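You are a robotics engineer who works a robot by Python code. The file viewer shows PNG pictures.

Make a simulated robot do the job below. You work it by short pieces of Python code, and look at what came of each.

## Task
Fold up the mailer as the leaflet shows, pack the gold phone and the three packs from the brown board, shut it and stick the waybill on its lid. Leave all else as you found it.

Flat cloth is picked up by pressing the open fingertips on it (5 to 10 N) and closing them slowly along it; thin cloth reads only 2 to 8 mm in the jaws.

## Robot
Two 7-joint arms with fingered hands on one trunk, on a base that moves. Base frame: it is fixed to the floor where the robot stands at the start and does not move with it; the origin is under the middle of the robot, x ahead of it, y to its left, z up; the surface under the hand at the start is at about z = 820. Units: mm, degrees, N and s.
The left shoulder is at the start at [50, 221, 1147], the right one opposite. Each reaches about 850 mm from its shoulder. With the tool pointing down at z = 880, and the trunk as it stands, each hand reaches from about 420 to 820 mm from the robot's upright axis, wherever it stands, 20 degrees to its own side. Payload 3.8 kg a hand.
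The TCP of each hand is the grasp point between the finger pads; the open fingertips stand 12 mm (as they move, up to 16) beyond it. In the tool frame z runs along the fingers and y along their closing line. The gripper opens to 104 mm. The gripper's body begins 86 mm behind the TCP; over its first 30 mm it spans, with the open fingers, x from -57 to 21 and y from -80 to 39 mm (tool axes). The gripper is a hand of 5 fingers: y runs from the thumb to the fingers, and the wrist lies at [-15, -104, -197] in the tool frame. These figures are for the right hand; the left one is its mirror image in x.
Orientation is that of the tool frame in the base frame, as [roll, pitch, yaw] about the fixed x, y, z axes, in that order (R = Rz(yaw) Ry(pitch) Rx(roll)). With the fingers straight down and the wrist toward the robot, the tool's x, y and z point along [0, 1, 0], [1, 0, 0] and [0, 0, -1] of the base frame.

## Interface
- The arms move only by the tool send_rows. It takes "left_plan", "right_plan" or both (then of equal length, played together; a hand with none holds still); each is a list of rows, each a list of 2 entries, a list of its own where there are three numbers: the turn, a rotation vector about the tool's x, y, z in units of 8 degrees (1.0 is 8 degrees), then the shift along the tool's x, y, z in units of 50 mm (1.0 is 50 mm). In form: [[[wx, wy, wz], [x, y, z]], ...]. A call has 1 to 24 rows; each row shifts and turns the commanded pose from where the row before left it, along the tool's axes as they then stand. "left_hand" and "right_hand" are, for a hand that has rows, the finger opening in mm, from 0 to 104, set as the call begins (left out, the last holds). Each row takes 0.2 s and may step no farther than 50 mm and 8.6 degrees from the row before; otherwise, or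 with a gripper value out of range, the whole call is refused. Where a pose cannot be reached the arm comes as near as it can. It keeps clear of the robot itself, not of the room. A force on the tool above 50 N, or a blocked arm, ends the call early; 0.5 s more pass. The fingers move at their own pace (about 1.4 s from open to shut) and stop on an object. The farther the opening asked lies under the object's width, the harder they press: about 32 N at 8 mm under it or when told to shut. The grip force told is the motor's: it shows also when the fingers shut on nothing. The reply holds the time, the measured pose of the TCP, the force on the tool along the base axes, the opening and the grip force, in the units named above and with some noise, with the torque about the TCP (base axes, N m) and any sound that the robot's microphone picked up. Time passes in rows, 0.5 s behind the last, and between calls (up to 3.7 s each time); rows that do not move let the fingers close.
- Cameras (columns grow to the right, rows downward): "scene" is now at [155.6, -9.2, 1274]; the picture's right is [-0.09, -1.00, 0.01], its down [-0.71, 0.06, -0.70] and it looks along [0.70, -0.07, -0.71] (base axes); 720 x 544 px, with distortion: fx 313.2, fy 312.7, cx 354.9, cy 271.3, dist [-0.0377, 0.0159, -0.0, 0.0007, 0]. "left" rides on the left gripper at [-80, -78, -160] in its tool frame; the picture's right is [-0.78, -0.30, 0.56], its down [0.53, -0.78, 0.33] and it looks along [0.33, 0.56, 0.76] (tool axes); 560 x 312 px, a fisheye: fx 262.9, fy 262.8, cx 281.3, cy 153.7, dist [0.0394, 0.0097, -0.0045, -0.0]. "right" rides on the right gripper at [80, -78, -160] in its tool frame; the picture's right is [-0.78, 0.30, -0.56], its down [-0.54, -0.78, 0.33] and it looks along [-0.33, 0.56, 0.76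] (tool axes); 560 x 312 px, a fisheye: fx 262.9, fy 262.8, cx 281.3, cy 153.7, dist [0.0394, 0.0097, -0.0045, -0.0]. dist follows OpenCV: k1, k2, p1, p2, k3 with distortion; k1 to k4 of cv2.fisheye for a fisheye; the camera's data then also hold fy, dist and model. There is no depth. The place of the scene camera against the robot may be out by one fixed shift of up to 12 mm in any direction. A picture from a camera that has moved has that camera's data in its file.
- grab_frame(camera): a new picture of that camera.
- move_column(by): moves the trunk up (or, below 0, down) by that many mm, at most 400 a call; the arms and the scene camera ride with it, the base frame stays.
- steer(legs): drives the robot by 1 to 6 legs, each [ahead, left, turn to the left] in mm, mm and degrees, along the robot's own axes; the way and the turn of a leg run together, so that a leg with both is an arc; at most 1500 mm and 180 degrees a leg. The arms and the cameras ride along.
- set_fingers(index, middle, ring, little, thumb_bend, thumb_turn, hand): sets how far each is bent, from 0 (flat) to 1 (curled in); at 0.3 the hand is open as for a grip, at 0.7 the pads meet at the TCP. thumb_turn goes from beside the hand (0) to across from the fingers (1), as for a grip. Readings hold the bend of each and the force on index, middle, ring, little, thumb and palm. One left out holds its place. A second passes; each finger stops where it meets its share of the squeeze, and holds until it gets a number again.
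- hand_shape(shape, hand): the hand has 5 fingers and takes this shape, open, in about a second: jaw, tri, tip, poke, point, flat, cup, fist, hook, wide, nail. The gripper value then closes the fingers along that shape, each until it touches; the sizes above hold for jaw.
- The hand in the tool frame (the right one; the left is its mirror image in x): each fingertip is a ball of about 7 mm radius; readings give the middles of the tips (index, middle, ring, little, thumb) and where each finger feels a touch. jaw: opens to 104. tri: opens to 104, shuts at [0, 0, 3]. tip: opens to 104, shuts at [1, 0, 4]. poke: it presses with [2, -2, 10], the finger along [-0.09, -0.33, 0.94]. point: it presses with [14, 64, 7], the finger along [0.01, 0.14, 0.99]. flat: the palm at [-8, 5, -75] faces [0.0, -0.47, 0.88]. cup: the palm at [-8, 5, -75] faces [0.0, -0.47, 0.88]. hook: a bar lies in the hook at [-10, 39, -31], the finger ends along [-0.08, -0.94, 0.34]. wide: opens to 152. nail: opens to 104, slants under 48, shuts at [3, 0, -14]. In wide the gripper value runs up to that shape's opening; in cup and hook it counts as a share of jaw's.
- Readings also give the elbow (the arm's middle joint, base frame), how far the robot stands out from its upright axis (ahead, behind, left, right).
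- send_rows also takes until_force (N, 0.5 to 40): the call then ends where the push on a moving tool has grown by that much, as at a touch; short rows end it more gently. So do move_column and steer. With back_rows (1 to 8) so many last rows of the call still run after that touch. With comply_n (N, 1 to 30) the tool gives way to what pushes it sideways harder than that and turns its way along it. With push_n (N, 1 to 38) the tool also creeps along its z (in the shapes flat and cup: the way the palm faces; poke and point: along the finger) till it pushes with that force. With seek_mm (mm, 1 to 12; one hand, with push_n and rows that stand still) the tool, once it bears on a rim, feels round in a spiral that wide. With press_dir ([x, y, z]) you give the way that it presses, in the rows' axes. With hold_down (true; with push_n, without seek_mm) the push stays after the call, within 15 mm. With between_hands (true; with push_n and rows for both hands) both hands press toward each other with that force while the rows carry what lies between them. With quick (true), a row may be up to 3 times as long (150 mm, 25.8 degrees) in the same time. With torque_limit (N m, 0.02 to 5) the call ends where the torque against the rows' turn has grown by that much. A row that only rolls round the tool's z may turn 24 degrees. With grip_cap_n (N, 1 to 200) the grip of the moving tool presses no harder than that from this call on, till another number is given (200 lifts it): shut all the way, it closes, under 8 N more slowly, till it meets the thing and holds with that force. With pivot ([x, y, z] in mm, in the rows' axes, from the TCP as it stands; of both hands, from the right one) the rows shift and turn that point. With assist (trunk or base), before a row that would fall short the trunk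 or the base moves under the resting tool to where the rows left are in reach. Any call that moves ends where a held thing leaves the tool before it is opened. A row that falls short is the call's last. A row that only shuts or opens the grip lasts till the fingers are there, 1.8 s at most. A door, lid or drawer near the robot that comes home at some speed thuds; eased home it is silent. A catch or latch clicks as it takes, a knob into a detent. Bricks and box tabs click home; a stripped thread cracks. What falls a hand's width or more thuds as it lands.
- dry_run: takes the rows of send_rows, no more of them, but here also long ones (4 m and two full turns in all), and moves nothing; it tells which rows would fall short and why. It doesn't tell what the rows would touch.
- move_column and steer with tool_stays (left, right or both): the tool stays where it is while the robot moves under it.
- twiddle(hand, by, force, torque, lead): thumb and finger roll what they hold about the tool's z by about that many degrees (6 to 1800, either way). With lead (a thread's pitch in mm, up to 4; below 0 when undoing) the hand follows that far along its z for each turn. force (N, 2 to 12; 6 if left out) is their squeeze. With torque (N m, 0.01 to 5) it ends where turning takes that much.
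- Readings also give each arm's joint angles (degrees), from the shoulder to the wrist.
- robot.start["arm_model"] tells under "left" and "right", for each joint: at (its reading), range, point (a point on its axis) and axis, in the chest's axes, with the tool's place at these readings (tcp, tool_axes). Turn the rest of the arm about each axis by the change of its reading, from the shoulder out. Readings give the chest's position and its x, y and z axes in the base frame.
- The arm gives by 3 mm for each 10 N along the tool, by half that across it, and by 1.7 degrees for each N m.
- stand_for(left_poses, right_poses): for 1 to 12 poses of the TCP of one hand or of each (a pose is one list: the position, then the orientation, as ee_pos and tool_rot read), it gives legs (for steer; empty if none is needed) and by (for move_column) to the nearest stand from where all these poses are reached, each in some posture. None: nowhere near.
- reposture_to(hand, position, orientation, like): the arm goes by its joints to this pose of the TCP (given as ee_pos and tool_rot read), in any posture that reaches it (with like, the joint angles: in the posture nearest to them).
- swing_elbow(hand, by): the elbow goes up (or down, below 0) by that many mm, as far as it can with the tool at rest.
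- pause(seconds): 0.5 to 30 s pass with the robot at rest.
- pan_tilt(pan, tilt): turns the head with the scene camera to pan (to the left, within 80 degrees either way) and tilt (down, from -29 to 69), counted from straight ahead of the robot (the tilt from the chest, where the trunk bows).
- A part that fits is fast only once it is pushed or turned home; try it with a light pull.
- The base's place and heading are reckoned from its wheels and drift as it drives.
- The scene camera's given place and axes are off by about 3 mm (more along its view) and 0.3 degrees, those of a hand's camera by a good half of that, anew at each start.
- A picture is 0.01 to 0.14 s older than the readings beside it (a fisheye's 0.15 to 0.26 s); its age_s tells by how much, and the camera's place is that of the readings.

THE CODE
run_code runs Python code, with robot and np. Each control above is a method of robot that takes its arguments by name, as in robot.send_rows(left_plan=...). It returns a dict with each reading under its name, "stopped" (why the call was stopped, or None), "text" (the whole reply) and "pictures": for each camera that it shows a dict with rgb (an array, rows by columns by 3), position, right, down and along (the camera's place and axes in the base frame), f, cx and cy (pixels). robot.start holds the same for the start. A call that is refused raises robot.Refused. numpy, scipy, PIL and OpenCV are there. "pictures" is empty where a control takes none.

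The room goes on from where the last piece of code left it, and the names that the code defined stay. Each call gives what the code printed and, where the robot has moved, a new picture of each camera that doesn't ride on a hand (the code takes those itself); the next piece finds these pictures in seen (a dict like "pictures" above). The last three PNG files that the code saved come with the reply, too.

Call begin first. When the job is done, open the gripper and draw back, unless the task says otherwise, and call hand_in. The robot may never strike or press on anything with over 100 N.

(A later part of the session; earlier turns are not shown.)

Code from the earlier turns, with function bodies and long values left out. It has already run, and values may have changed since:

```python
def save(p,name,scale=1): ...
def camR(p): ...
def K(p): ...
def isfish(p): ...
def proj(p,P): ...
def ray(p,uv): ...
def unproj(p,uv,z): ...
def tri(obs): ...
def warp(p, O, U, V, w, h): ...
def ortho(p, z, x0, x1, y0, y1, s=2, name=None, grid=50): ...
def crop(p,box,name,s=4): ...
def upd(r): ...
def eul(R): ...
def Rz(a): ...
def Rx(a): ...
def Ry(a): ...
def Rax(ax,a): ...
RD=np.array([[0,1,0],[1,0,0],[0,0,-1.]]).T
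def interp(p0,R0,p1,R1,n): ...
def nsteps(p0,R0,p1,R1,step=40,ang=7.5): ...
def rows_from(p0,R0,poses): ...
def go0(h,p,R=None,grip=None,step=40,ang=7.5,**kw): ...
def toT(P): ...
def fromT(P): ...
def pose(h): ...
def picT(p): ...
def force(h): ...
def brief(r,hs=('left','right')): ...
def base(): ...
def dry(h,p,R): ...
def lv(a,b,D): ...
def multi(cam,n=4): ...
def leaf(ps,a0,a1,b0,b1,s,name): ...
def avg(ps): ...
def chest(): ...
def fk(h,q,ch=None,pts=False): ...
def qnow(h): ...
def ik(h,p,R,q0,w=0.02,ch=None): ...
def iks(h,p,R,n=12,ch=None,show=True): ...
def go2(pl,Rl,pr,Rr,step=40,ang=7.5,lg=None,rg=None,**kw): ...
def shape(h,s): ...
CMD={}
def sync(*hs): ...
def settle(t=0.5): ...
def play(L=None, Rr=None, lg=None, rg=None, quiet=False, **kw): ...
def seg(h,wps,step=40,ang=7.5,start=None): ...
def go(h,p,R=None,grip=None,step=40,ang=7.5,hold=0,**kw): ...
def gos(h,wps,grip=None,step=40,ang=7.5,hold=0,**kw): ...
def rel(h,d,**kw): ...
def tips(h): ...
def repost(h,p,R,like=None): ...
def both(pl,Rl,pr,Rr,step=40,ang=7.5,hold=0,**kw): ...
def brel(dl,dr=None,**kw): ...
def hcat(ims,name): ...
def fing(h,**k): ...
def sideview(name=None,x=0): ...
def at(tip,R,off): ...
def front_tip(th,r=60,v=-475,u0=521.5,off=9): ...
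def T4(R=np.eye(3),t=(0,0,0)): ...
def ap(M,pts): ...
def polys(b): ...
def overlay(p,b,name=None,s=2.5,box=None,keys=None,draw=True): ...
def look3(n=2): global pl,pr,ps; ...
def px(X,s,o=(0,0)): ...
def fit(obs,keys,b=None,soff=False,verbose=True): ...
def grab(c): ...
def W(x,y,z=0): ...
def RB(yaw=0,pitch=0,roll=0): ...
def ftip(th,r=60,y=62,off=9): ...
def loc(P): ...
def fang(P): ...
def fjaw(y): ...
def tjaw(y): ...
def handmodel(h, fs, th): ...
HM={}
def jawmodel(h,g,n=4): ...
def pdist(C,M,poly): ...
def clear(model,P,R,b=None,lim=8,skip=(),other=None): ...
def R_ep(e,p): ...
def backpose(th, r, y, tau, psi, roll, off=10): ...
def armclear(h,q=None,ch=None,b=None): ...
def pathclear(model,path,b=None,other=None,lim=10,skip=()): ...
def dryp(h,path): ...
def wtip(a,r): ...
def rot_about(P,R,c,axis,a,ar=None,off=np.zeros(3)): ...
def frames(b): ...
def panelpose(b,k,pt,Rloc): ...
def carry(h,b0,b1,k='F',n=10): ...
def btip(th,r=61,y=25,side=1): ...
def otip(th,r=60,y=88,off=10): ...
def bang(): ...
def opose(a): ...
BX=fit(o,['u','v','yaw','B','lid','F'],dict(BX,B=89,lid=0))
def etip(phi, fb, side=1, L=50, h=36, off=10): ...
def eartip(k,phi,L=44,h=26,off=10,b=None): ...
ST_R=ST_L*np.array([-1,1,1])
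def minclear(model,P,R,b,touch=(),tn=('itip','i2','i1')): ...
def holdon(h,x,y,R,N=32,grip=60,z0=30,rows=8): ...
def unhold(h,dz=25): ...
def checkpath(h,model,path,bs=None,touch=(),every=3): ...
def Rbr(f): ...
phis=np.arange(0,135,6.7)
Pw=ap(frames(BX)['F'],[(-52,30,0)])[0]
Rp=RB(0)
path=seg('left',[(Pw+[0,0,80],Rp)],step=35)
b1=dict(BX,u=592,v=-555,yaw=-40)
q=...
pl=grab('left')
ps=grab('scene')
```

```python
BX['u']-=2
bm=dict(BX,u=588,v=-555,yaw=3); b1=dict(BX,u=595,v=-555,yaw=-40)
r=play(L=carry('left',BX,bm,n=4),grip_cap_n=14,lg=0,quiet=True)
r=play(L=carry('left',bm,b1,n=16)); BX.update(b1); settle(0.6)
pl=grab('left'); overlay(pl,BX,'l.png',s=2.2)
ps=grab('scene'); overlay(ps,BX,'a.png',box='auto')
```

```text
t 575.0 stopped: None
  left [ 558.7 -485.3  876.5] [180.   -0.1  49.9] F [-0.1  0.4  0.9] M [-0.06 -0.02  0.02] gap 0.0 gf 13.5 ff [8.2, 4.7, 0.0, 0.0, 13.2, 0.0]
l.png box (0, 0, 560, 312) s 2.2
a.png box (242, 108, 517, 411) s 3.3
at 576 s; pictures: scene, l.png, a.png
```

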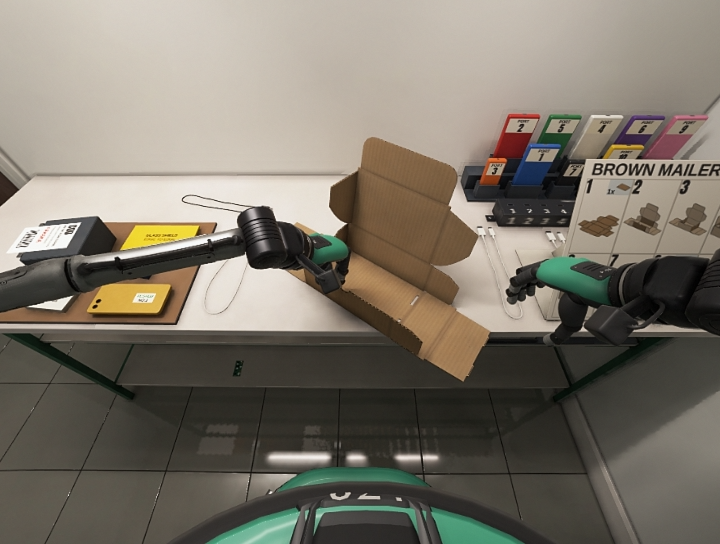

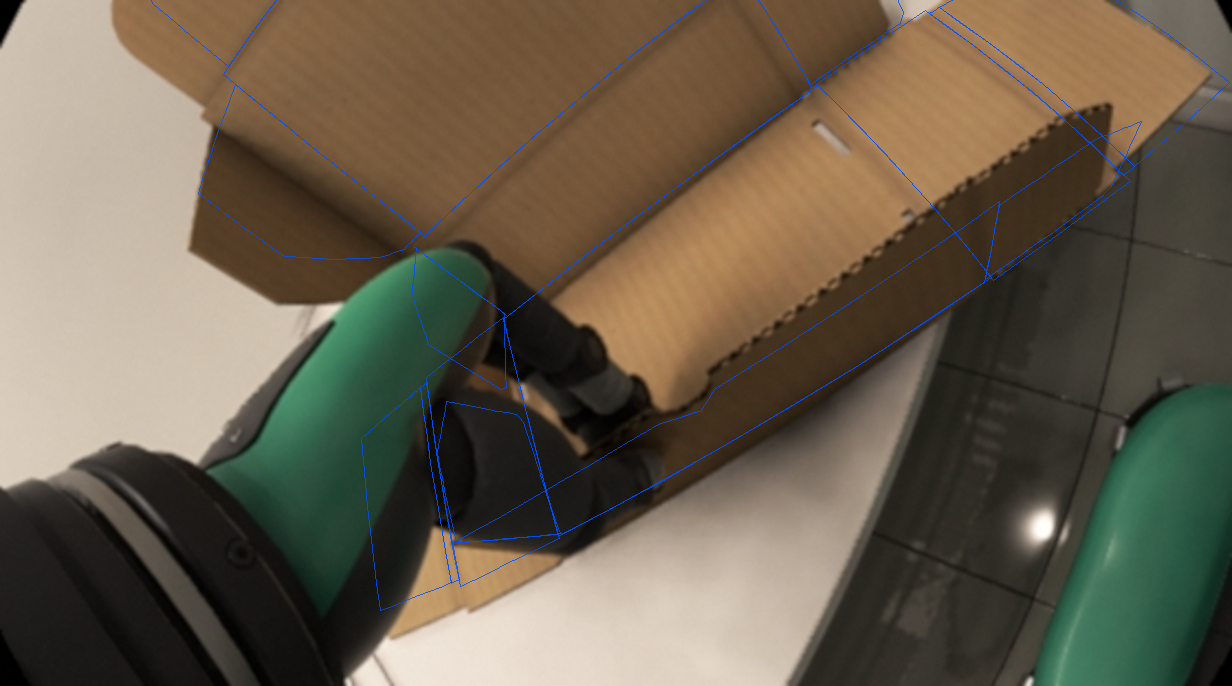

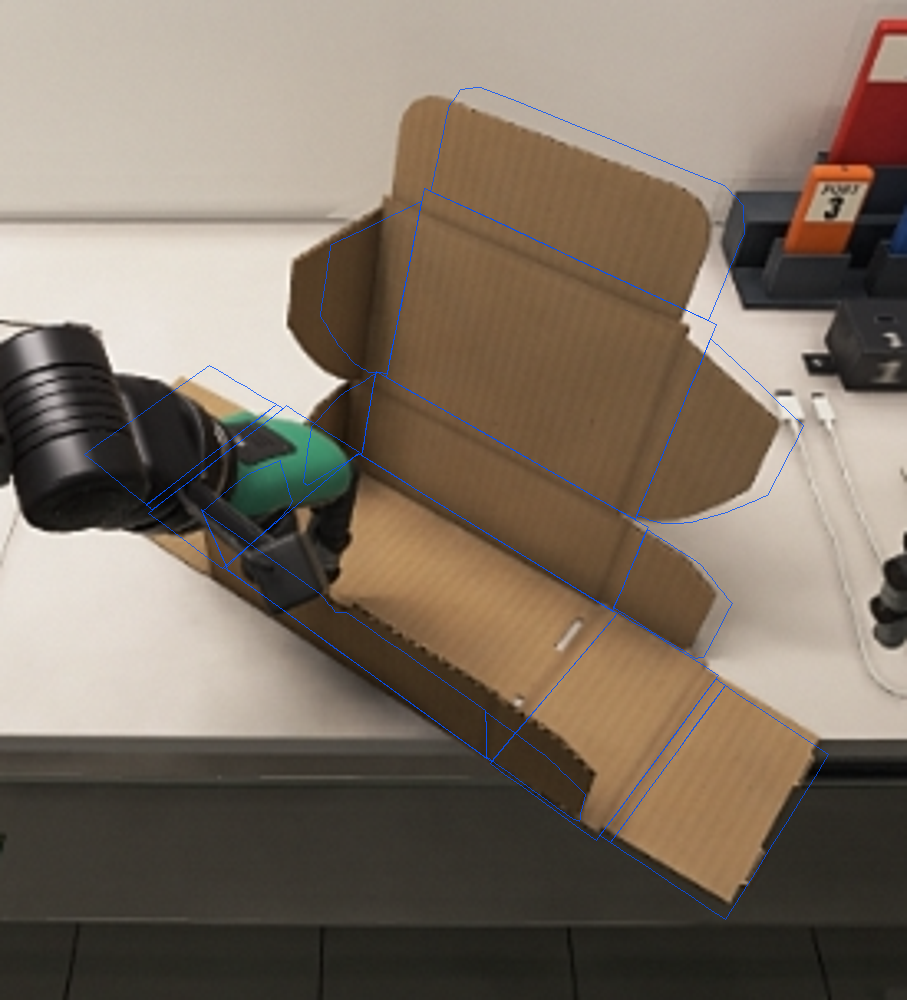

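```python
r=play(L=[CMD['left']]*4,lg=40,quiet=True)
rel('left',[0,0,70],quiet=True); settle(0.6)
pl=avg(multi('left',2)); overlay(pl,BX,'l.png',s=2.2)
ps=avg(multi('scene',2)); overlay(ps,BX,'a.png',box='auto')
pr=avg(multi('right',2)); overlay(pr,BX,'r.png',s=2.2)
```

```text
l.png box (0, 0, 560, 312) s 2.2
a.png box (242, 108, 517, 411) s 3.3
r.png box (0, 0, 560, 312) s 2.2
at 579 s; pictures: scene, l.png, a.png, r.png
```

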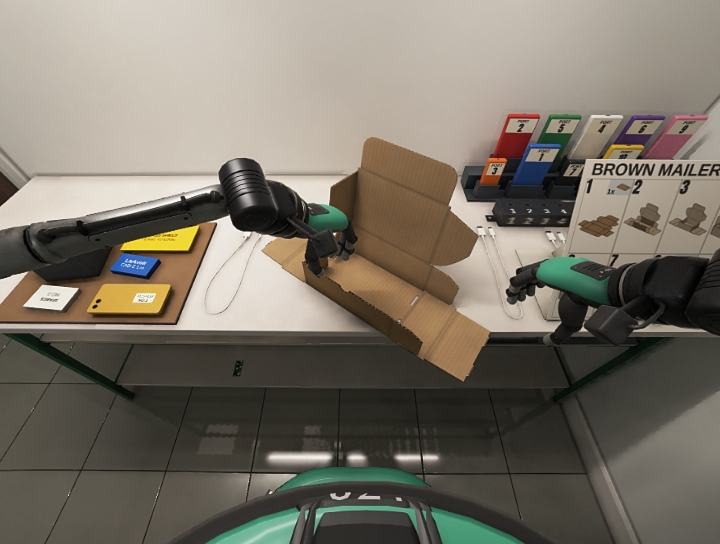

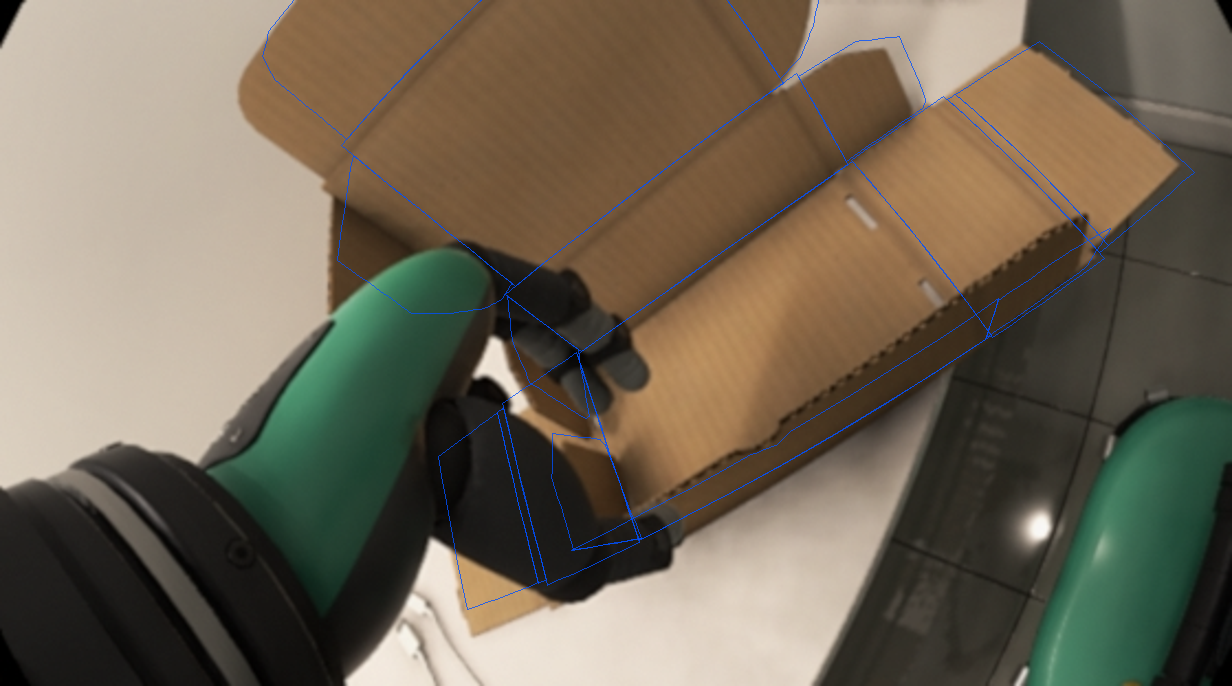

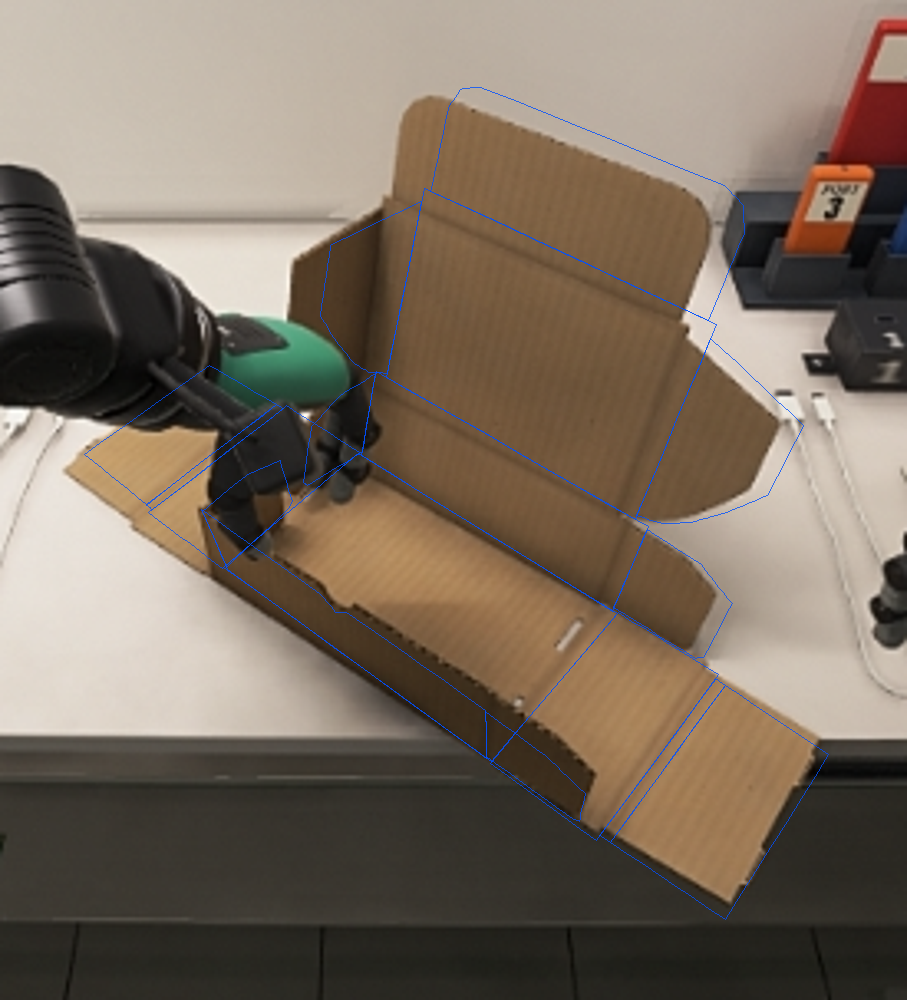

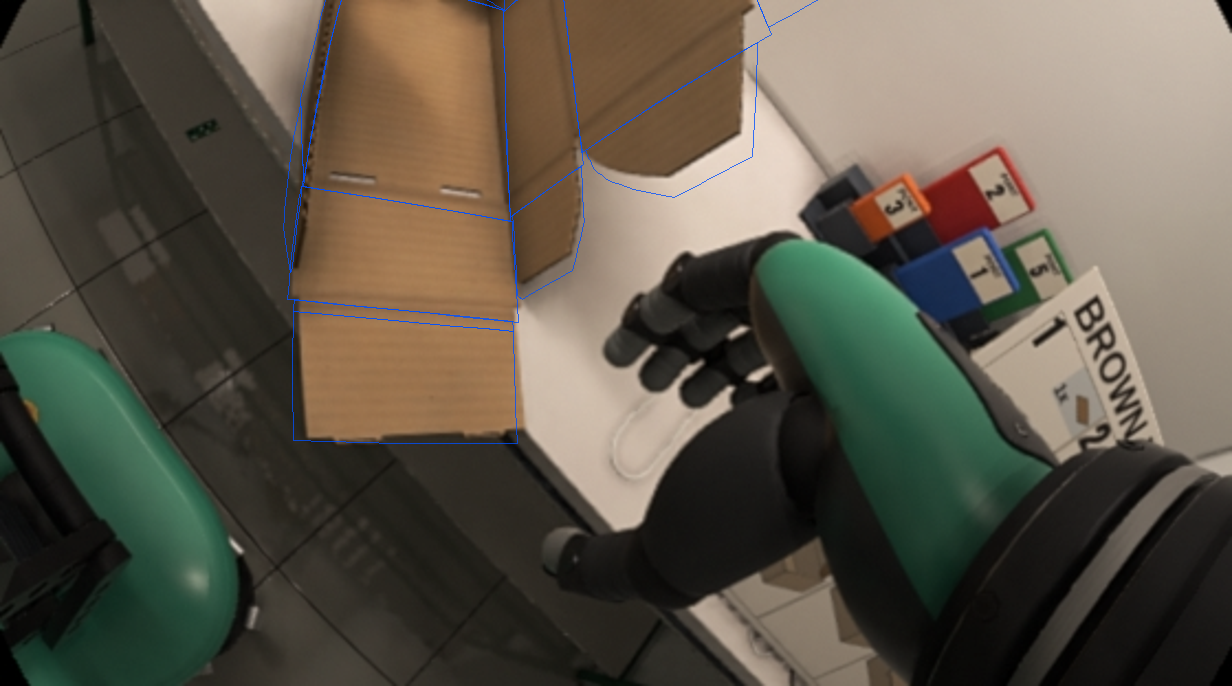

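```python
def O(p,s,o,*items): return [(p,k,(l[0],l[1],0) if len(l)==2 else l,px(uv,s,o)) for k,l,uv in items]
obs=O(ps,3.3,(242,108),('R3',(-61.3,-68),(733,903)),('R3',(61.3,-68),(819,741)),('L3',(-61.3,68),(64,471)),('lid',(129.5,-95.3),(689,326)),('lid',(129.5,95.3),(385,197)),('F',(-59.5,0),(340,607)),('BR',(53,-62),(716,594)),('WR',(101,-61),(778,420)),('WR',(56,-61),(752,488)),('WL',(101,61),(293,260)))
obs+=O(pl,2.2,(0,0),('R3',(-61.3,-68),(1180,166)),('R3',(61.3,-68),(1024,44)),('BR',(53,-62),(885,48)),('FR',(-53,-62),(1087,215)),('lid',(129.5,95.3),(322,186)),('L3',(-61.3,68),(472,635)))
obs+=O(pr,2.2,(0,0),('R3',(-61.3,-68),(307,438)),('R3',(61.3,-68),(524,428)),('WR',(56,-61),(668,176)),('WR',(101,-61),(741,132)),('BR',(53,-62),(572,253)))
b=fit(obs,['u','v','yaw','F','B','lid','WL','R']); BX.update(b)
overlay(ps,BX,'a.png',box='auto'); overlay(pl,BX,'l.png',s=2.2)
```

```text
{'u': 593.67, 'v': -546.81, 'yaw': -36.99, 'F': 90.67, 'B': 78.77, 'lid': 0.47, 'WL': 72.38, 'R': -0.6} rms 0.81 max 1.9 
a.png box (235, 110, 514, 407) s 3.367
l.png box (0, 0, 560, 312) s 2.2
at 579 s; pictures: a.png, l.png
```

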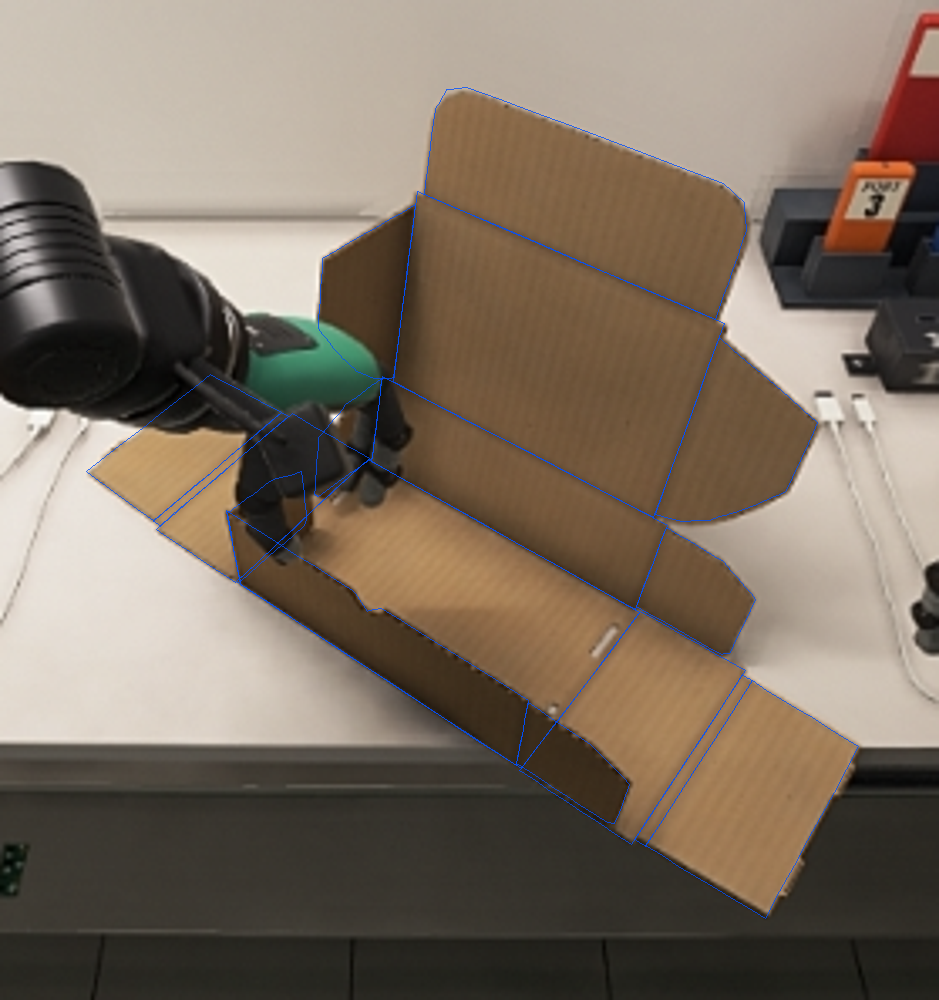

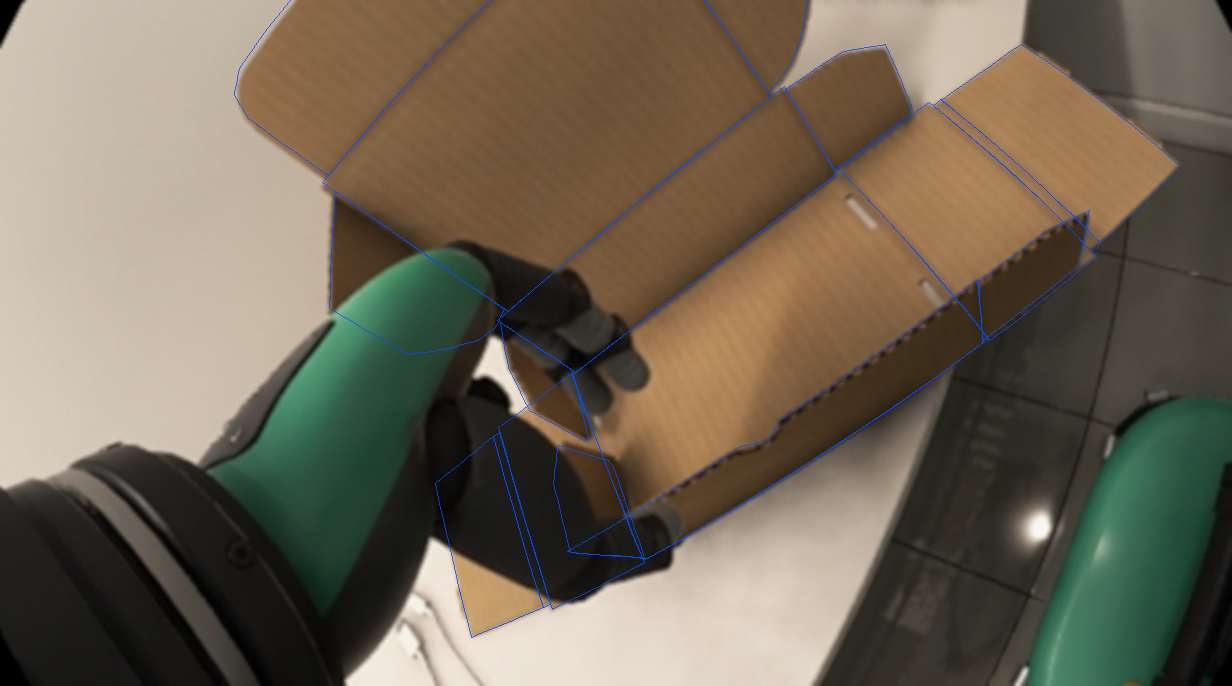

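```python
def mc2(model,P,R,b,skip=('base','table')):
    o=clear(model,P,R,b,lim=200,skip=skip); k=min(o,key=lambda k:o[k][-1]); return (o[k][-1],k,o[k][0])
res=[]
for g in(30,45,60):
  m=jawmodel('left',g)
  for yaw in(0,-15,-30,-45,-60):
    for x in(-10,0,8,16):
      for y in(10,25,40):
        c=min(mc2(m,W(x,y,z),RB(yaw),BX) for z in(11,50,90))
        res.append((c,g,yaw,x,y))
res.sort(key=lambda r:-r[0][0])
for g in(30,45,60): print([r for r in res if r[1]==g][:5])
print([r for r in res if r[1]==45 and r[4]==40][:5])
```

```text
[((19, 'F', 't0'), 30, -60, -10, 10), ((19, 'F', 't0'), 30, -60, -10, 25), ((19, 'F', 't0'), 30, -60, -10, 40), ((16, 'B', 'm0'), 30, 0, 8, 10), ((16, 'B', 'm0'), 30, 0, 8, 25)]
[((17, 'B', 'l1'), 45, -60, -10, 10), ((17, 'B', 'l1'), 45, -60, -10, 25), ((17, 'B', 'l1'), 45, -60, -10, 40), ((14, 'F', 't0'), 45, 0, 0, 10), ((14, 'F', 't0'), 45, 0, 0, 25)]
[((15, 'B', 'l1'), 60, -60, -10, 10), ((15, 'B', 'l1'), 60, -60, -10, 25), ((15, 'B', 'l1'), 60, -60, -10, 40), ((14, 'F', 't0'), 60, 0, 0, 10), ((14, 'F', 't0'), 60, 0, 0, 25)]
[((17, 'B', 'l1'), 45, -60, -10, 40), ((13, 'B', 'l0'), 45, -15, 0, 40), ((12, 'F', 't0'), 45, -45, -10, 40), ((11, 'BL', 'l0'), 45, 0, 0, 40), ((11, 'BL', 'l0'), 45, 0, 8, 40)]
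at 579 s; pictures: none, as the robot has not moved
```

```python
go('left',W(0,34,125),RB(-5),quiet=True)
shape('left','jaw')
play(L=[CMD['left']]*3,lg=50,grip_cap_n=200,quiet=True)
print(min(mc2(jawmodel('left',50),W(1,34,z),RB(-5),BX) for z in(11,50,90)))
r=holdon('left',1,34,RB(-5),N=30,grip=50)
shape('right','point'); fing('right',index=0)
print(robot.pause(seconds=0.5)['right_fingertips'])
apprR=[at(W(40,-215,90),RB(70,-15,10),ST_R),at(W(100,-198,32),Rbr(0),ST_R),at(W(100,-148,24),Rbr(0),ST_R)]
paR=seg('right',apprR,step=25)
checkpath('right',HM['right']['flat1'],paR,every=2)
strokeR=[at(eartip('BR',f,L=44,h=23),Rbr(f),ST_R) for f in phis]
checkpath('right',HM['right']['flat1'],strokeR,[dict(BX,BR=f) for f in phis],('BR',))
ps=grab('scene'); overlay(ps,BX,'a.png',box='auto')
```

```text
left jaw [0.3, 0.31, 0.37, 0.41, 0.34, 0.97] [[-6.5, 57.9, 2.7], [10.7, 57.7, 4.4], [26.9, 51.2, 1.8], [43.9, 47.0, -14.1], [0.1, -58.9, 2.4]] None
(15, 'F', 't0')
t 586.6 stopped: None
  left [ 615.5 -520.5  834.5] [179.7  -0.   47.8] F [-0.8  5.  30.3] M [0.37 0.53 0.03] gap 51.1 gf 0.1 ff [6.5, 1.8, 0.0, 0.1, 22.1, 0.1]
right point [0.27, 0.99, 0.96, 0.96, 0.93, 0.57] [[13.6, 64.8, -0.2], [-9.2, -7.4, -55.7], [-24.8, -11.9, -56.7], [-38.4, -9.7, -62.6], [16.1, 38.6, -25.4]] None
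[[12.1, 96.1, -25.0], [-10.3, -6.8, -56.3], [-23.7, -10.0, -62.1], [-37.4, -8.4, -65.4], [18.9, 30.9, -24.2]]
0 [  20. -295.  121.] [31, 100, -50, 139, 66, -39, 30] e 0 m 5 leaf 247 box 243 (50, 'WR', 'itip')
2 [  12. -312.   89.] [23, 93, -42, 129, 85, -48, 7] e 0 m 15 leaf 201 box 213 (62, 'BR', 'itip')
4 [  48. -306.   70.] [31, 81, -47, 116, 88, -59, -6] e 0 m 28 leaf 145 box 182 (38, 'BR', 'itip')
6 [  84. -301.   52.] [45, 72, -59, 102, 91, -67, -18] e 0 m 42 leaf 90 box 159 (18, 'leaflet', 'l1')
8 [ 101. -282.   40.] [52, 65, -65, 93, 92, -70, -23] e 0 m 45 leaf 54 box 137 (10, 'leaflet', 'palm0')
10 [ 101. -248.   35.] [55, 60, -67, 89, 90, -70, -21] e 0 m 45 leaf 42 box 108 (19, 'leaflet', 'wrist0')
0 [  82. -248.   31.] [58, 62, -73, 94, 91, -67, -18] e 0 m 48 leaf 58 box 99 (5, 'BR', 'i0')
3 [  67. -249.   34.] [52, 63, -67, 98, 88, -68, -15] e 0 m 46 leaf 73 box 97 (11, 'BR', 'i0')
6 [  48. -245.   36.] [50, 64, -66, 103, 85, -66, -9] e 0 m 41 leaf 95 box 96 (15, 'BR', 'i0')
9 [  20. -234.   34.] [44, 67, -63, 113, 73, -61, 9] e 0 m 31 leaf 140 box 105 (18, 'BR', 'i0')
12 [  -4. -216.   32.] [41, 66, -63, 121, 58, -60, 29] e 0 m 23 leaf 184 box 117 (21, 'BR', 'i0')
15 [ -15. -198.   31.] [43, 63, -66, 123, 51, -62, 39] e 0 m 21 leaf 205 box 119 (25, 'BR', 'i0')
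18 [ -13. -182.   30.] [46, 60, -68, 120, 51, -63, 39] e 0 m 24 leaf 205 box 109 (26, 'BR', 'i0')
20 [  -9. -172.   30.] [47, 58, -69, 118, 51, -64, 39] e 0 m 26 leaf 203 box 101 (25, 'BR', 'i0')
a.png box (235, 110, 514, 406) s 3.378
at 591 s; pictures: scene, a.png
```

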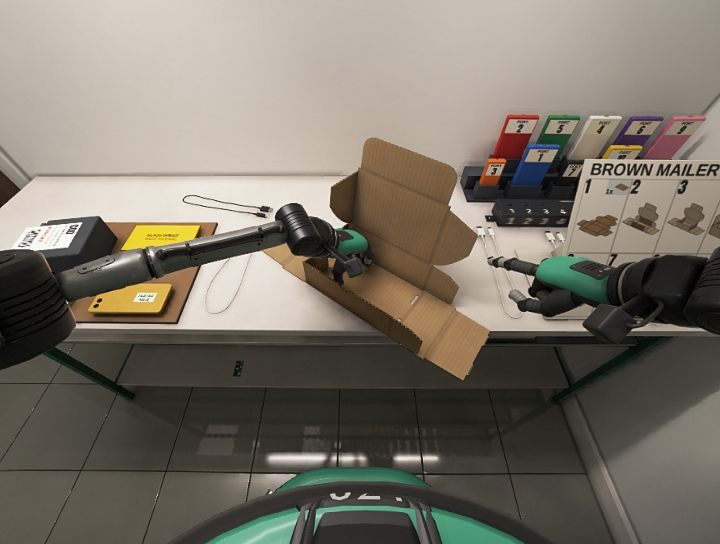

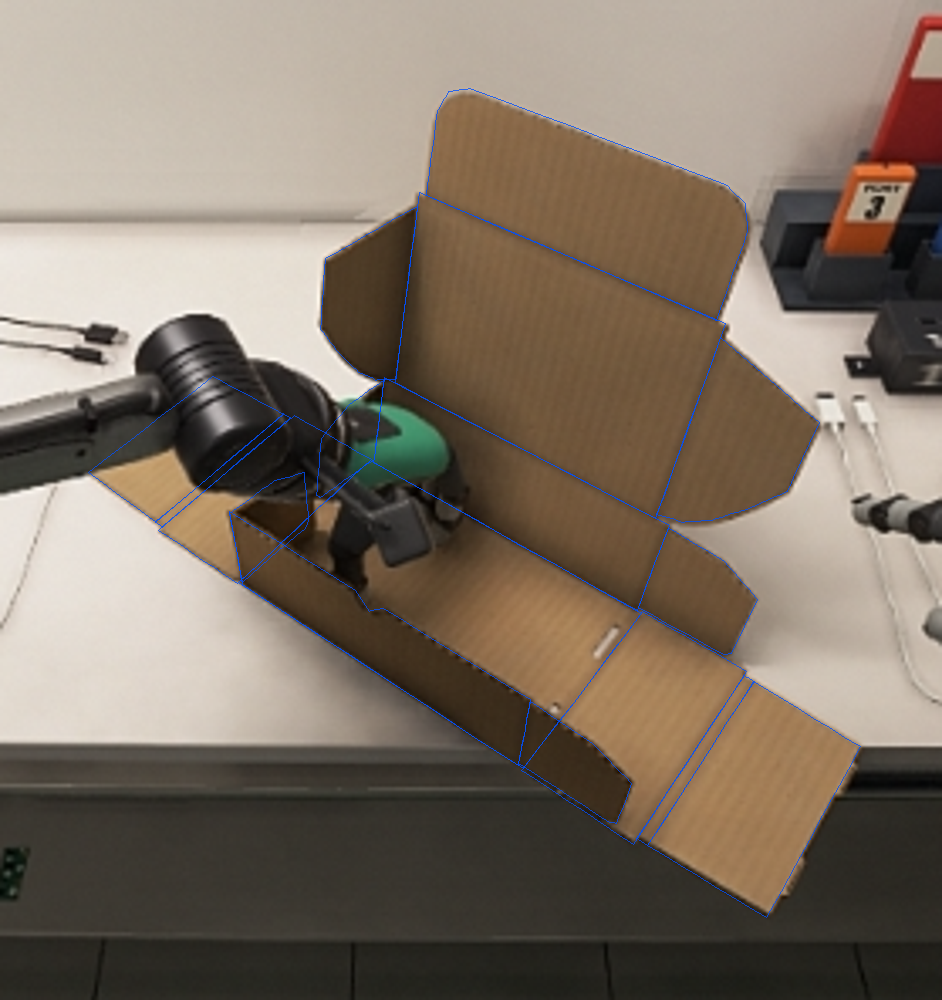

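```python
apprR=[at(W(50,-205,85),RB(72,-16,10),ST_R),at(W(95,-188,34),Rbr(0),ST_R),at(W(96,-148,25),Rbr(0),ST_R)]
paR=seg('right',apprR,step=22)
print(pathclear(HM['right']['flat1'],paR,BX,lim=12),dryp('right',paR))
r=play(Rr=paR); settle(0.6)
print(loc(tips('right')[0]).round(1),armclear('right',b=BX))
pr=grab('right'); overlay(pr,BX,'r.png',s=2.2)
```

```text
{} every row is in reach
t 594.0 stopped: None
  right [ 522.7 -804.1  858. ] [-157.   -14.   135.2] F [ 0.1 -0.2 -0.6] M [-0.   -0.02  0.01] gap 50.9 gf 0.0 ff [0.1, 0.0, 0.1, 0.1, 0.0, 0.0]
[  96.8 -148.9   24. ] {'leaflet': 46, 'table': 201, 'box': 107, 'elbow': [278.0, -998.0, 1187.0]}
r.png box (0, 0, 560, 312) s 2.2
at 595 s; pictures: scene, r.png
```

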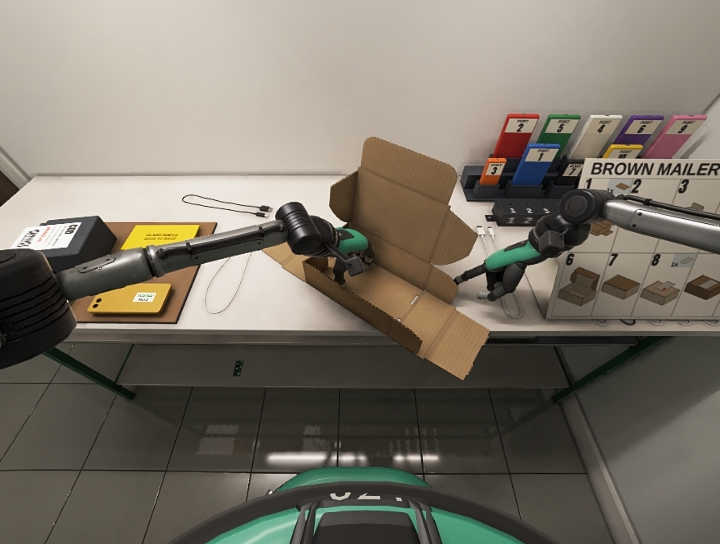

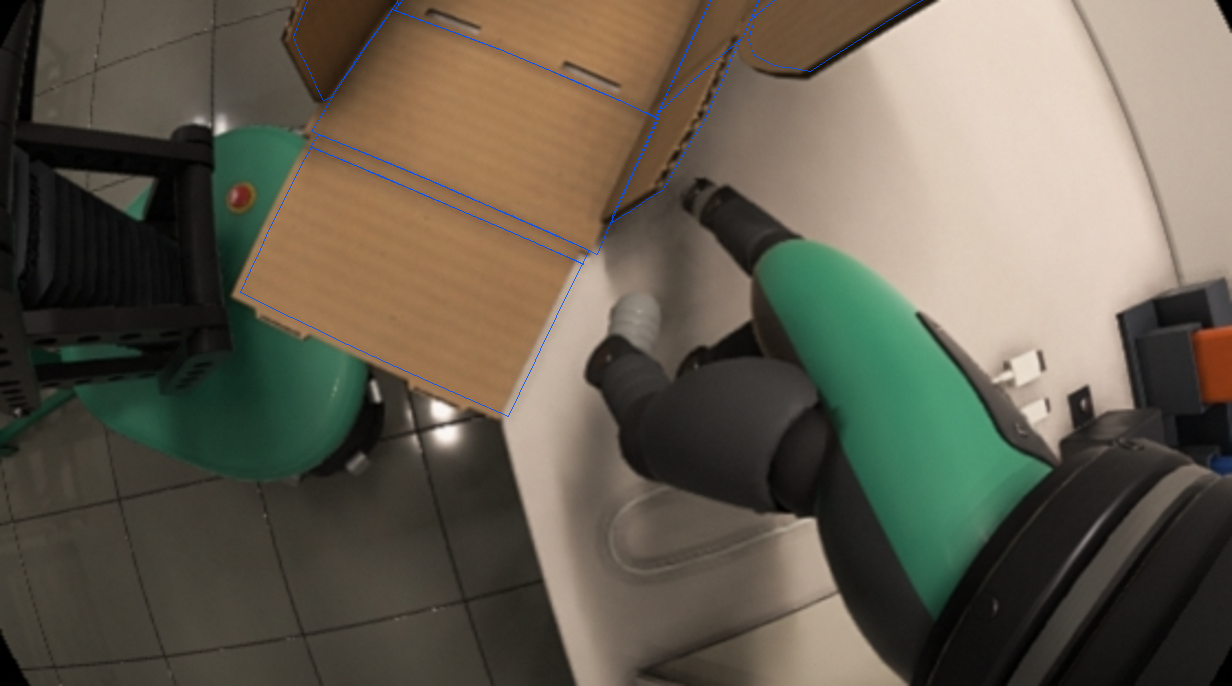

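```python
r=play(Rr=seg('right',[strokeR[0]],step=8)+strokeR[1:]+[strokeR[-1]]*2)
settle(0.5); print(loc(tips('right')[0]).round(1))
pl=grab('left'); overlay(pl,dict(BX,BR=130),'l.png',s=2.2)
back=[at(eartip('BR',f,L=44,h=23),Rbr(134),ST_R) for f in np.arange(128,78,-6)]
r=play(Rr=back+seg('right',[at(W(15,-155,40),Rbr(134),ST_R)],step=15,start=back[-1]))
settle(0.7)
pr=grab('right'); overlay(pr,dict(BX,BR=90),'r.png',s=2.2)
ps=grab('scene'); overlay(ps,dict(BX,BR=90),'a.png',box='auto')
```

```text
t 600.1 stopped: None
  right [ 482.5 -680.4  852. ] [-165.    -4.9  112.1] F [-1.1 -0.3  0.3] M [ 0.02 -0.02  0.12] gap 54.7 gf 0.7 ff [0.9, 0.0, 0.0, 0.1, 0.1, 0.1]
[ 41.5 -85.5  31.9]
l.png box (0, 0, 560, 312) s 2.2
t 604.2 stopped: None
  right [ 422.  -727.4  863.2] [-164.9   -4.8  112.1] F [-0.3  0.1 -0.1] M [-0.04 -0.01 -0.01] gap 50.4 gf 0.0 ff [0.0, 0.1, 0.0, 0.0, 0.1, 0.0]
r.png box (0, 0, 560, 312) s 2.2
a.png box (235, 109, 514, 406) s 3.367
at 605 s; pictures: scene, l.png, r.png, a.png
```

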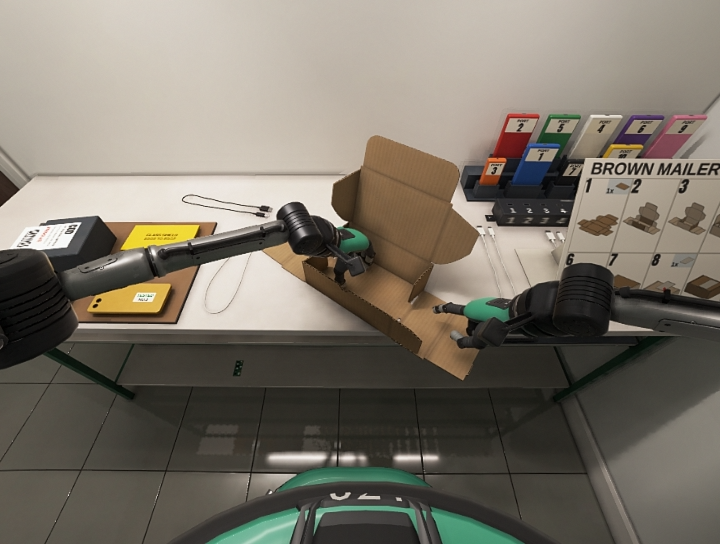

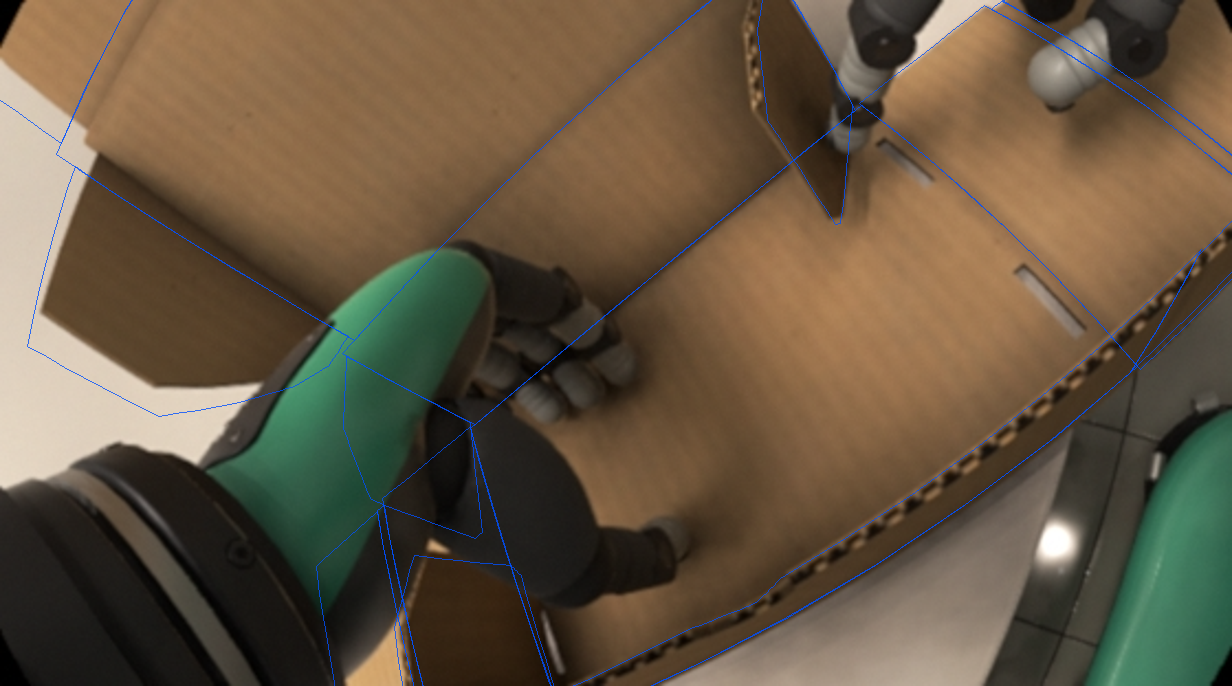

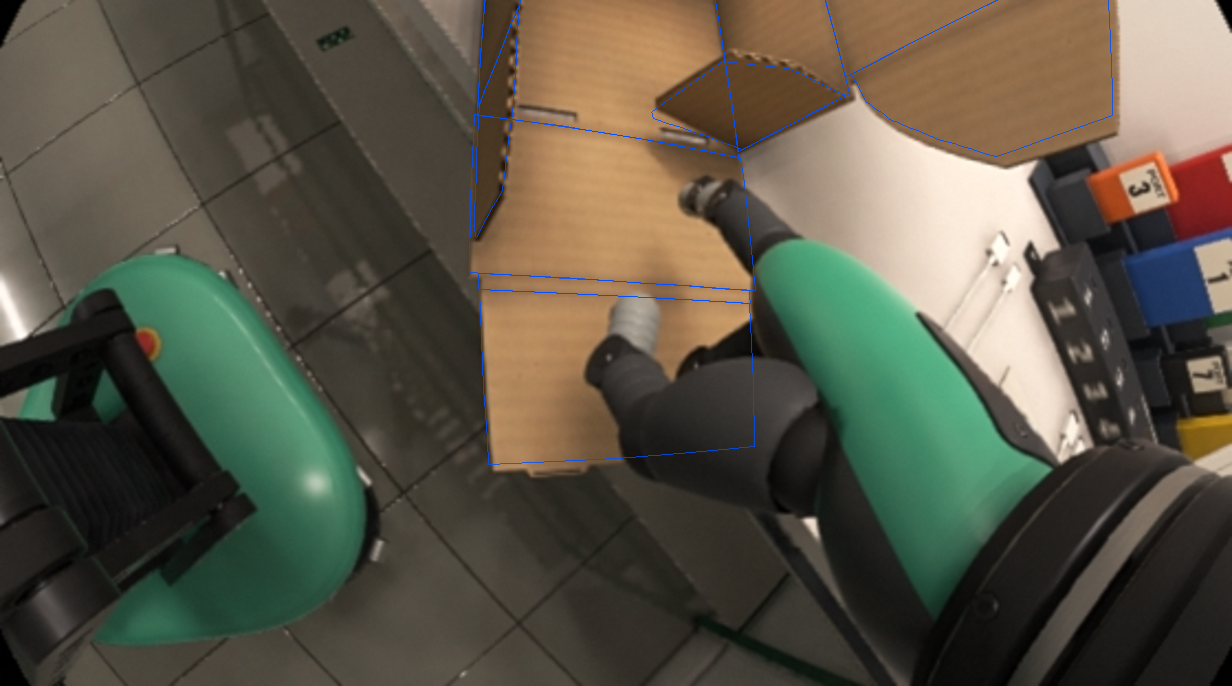

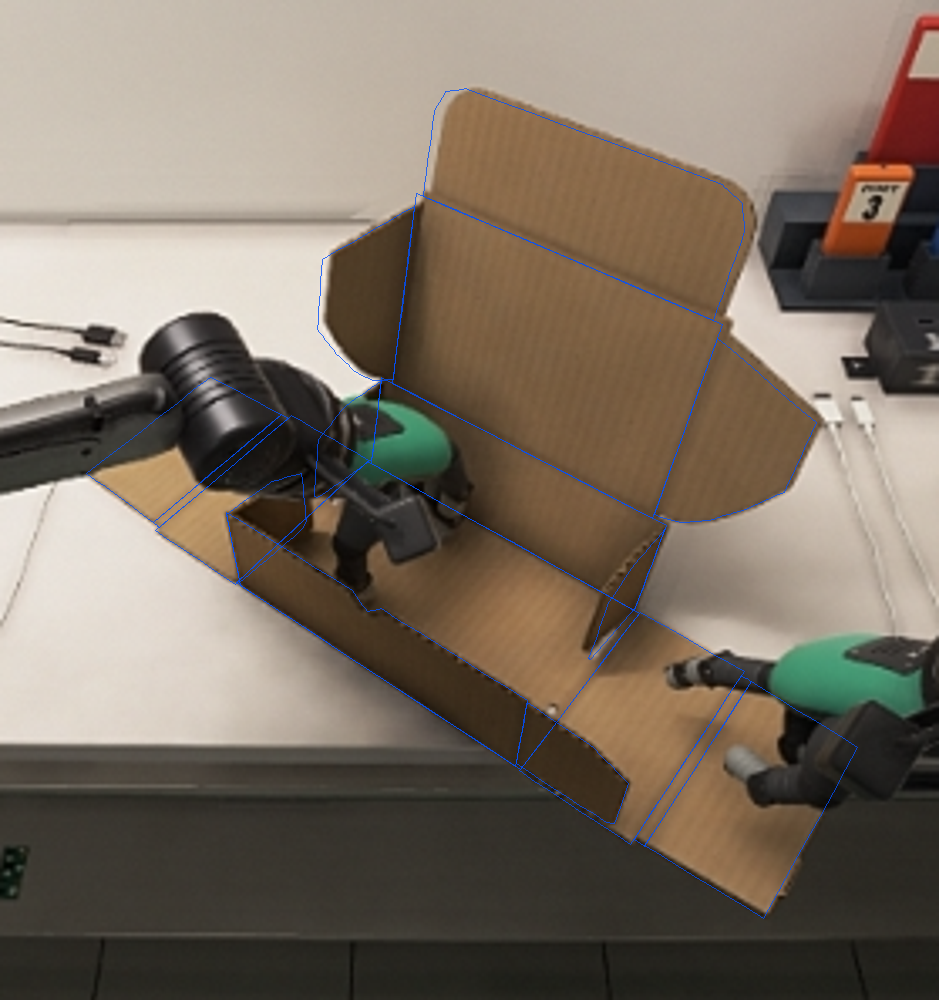

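```python
BX.update(BR=94,B=77.5)
Rf=RB(88,-10,0)
apprR=[at(W(5,-200,45),RB(80,-12,3),ST_R),at(W(-90,-195,35),Rf,ST_R),at(W(-90,-148,22),Rf,ST_R)]
paR=seg('right',apprR,step=22)
checkpath('right',HM['right']['flat1'],paR,every=2)
strokeR=[at(eartip('FR',f,L=44,h=22),Rf,ST_R) for f in phis]
checkpath('right',HM['right']['flat1'],strokeR,[dict(BX,FR=f) for f in phis],('FR',))
print(dryp('right',paR))
```

```text
0 [ -19. -265.   40.] [41, 79, -68, 131, 56, -52, 30] e 0 m 13 leaf 210 box 173 (46, 'R2', 'i1')
2 [  -2. -300.   40.] [19, 86, -46, 129, 68, -45, 3] e 0 m 15 leaf 197 box 193 (50, 'R3', 'i1')
4 [ -42. -298.   33.] [16, 86, -48, 135, 59, -43, 8] e 0 m 9 leaf 228 box 208 (36, 'FR', 'itip')
6 [ -82. -295.   27.] [14, 85, -51, 141, 48, -43, 13] e 0 m 3 leaf 259 box 215 (27, 'FR', 'itip')
8 [ -82. -264.   18.] [18, 76, -53, 137, 46, -50, 12] e 0 m 7 leaf 250 box 192 (10, 'FR', 'itip')
9 [ -82. -248.   14.] [21, 72, -55, 135, 45, -52, 12] e 0 m 9 leaf 247 box 179 (9, 'FR', 'i1')
0 [ -68. -248.   14.] [31, 74, -65, 133, 48, -49, 12] e 0 m 11 leaf 235 box 179 (0, 'FR', 'i0')
3 [ -52. -249.   14.] [22, 72, -54, 131, 51, -51, 7] e 0 m 13 leaf 221 box 173 (7, 'FR', 'i0')
6 [ -37. -244.   13.] [24, 71, -54, 128, 54, -51, 4] e 0 m 16 leaf 207 box 160 (14, 'FR', 'i0')
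9 [ -25. -235.   13.] [27, 69, -55, 126, 56, -52, 2] e 0 m 18 leaf 195 box 146 (20, 'FR', 'i0')
12 [ -16. -222.   13.] [30, 67, -57, 123, 57, -53, 1] e 0 m 21 leaf 187 box 131 (25, 'FR', 'i0')
15 [ -13. -206.   13.] [34, 64, -59, 121, 57, -55, 2] e 0 m 23 leaf 185 box 118 (18, 'BR', 'itip')
18 [ -15. -191.   13.] [36, 61, -61, 119, 56, -56, 3] e 0 m 25 leaf 188 box 108 (19, 'BR', 'i2')
20 [ -20. -181.   13.] [38, 59, -62, 119, 55, -57, 5] e 0 m 25 leaf 194 box 106 (20, 'FR', 'i0')
every row is in reach
at 605 s; pictures: scene
```

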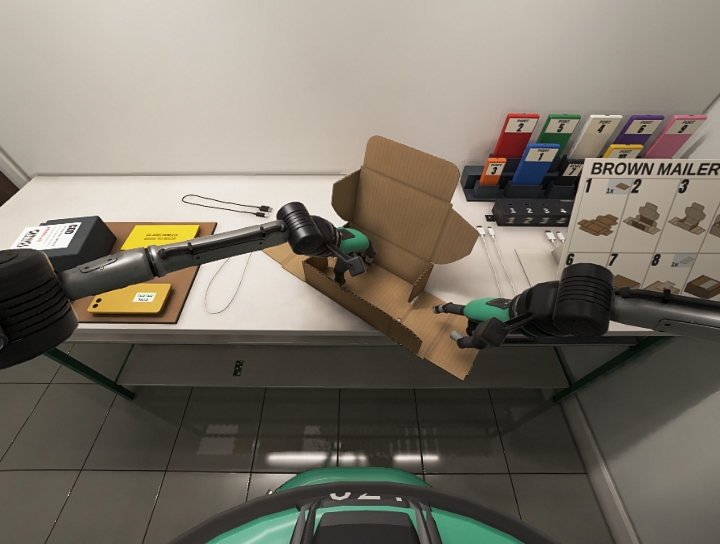

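```python
r=play(Rr=paR,quiet=True); settle(0.5); print(r['stopped'],loc(tips('right')[0]).round(1))
r=play(Rr=seg('right',[strokeR[0]],step=8)+strokeR[1:]+[strokeR[-1]]*2)
settle(0.5); print(loc(tips('right')[0]).round(1))
pl=grab('left'); overlay(pl,dict(BX,FR=130),'l.png',s=2.2)
back=[at(eartip('FR',f,L=44,h=22),Rf,ST_R) for f in np.arange(128,78,-6)]
r=play(Rr=back+seg('right',[at(W(-15,-155,40),Rf,ST_R)],step=15,start=back[-1]))
settle(0.7)
pr=grab('right'); overlay(pr,dict(BX,FR=90),'r.png',s=2.2)
ps=grab('scene'); overlay(ps,dict(BX,FR=90),'a.png',box='auto')
```

```text
None [ -91.6 -150.1   20.7]
t 613.1 stopped: None
  right [ 467.2 -680.2  836.3] [-170.    -0.1  141. ] F [ 0.5 -0.   0.4] M [ 0.06  0.01 -0.04] gap 59.5 gf 0.0 ff [0.5, 0.0, 0.1, 0.0, 0.0, 0.0]
[-37.3 -93.7  15.1]
l.png box (0, 0, 560, 312) s 2.2
t 617.5 stopped: None
  right [ 433.2 -747.7  855.7] [-170.1    0.   141. ] F [-0.4 -0.3 -0.2] M [ 0.   -0.01 -0.01] gap 50.5 gf 0.0 ff [0.0, 0.1, 0.0, 0.1, 0.0, 0.0]
r.png box (0, 0, 560, 312) s 2.2
a.png box (235, 110, 513, 406) s 3.378
at 618 s; pictures: scene, l.png, r.png, a.png
```

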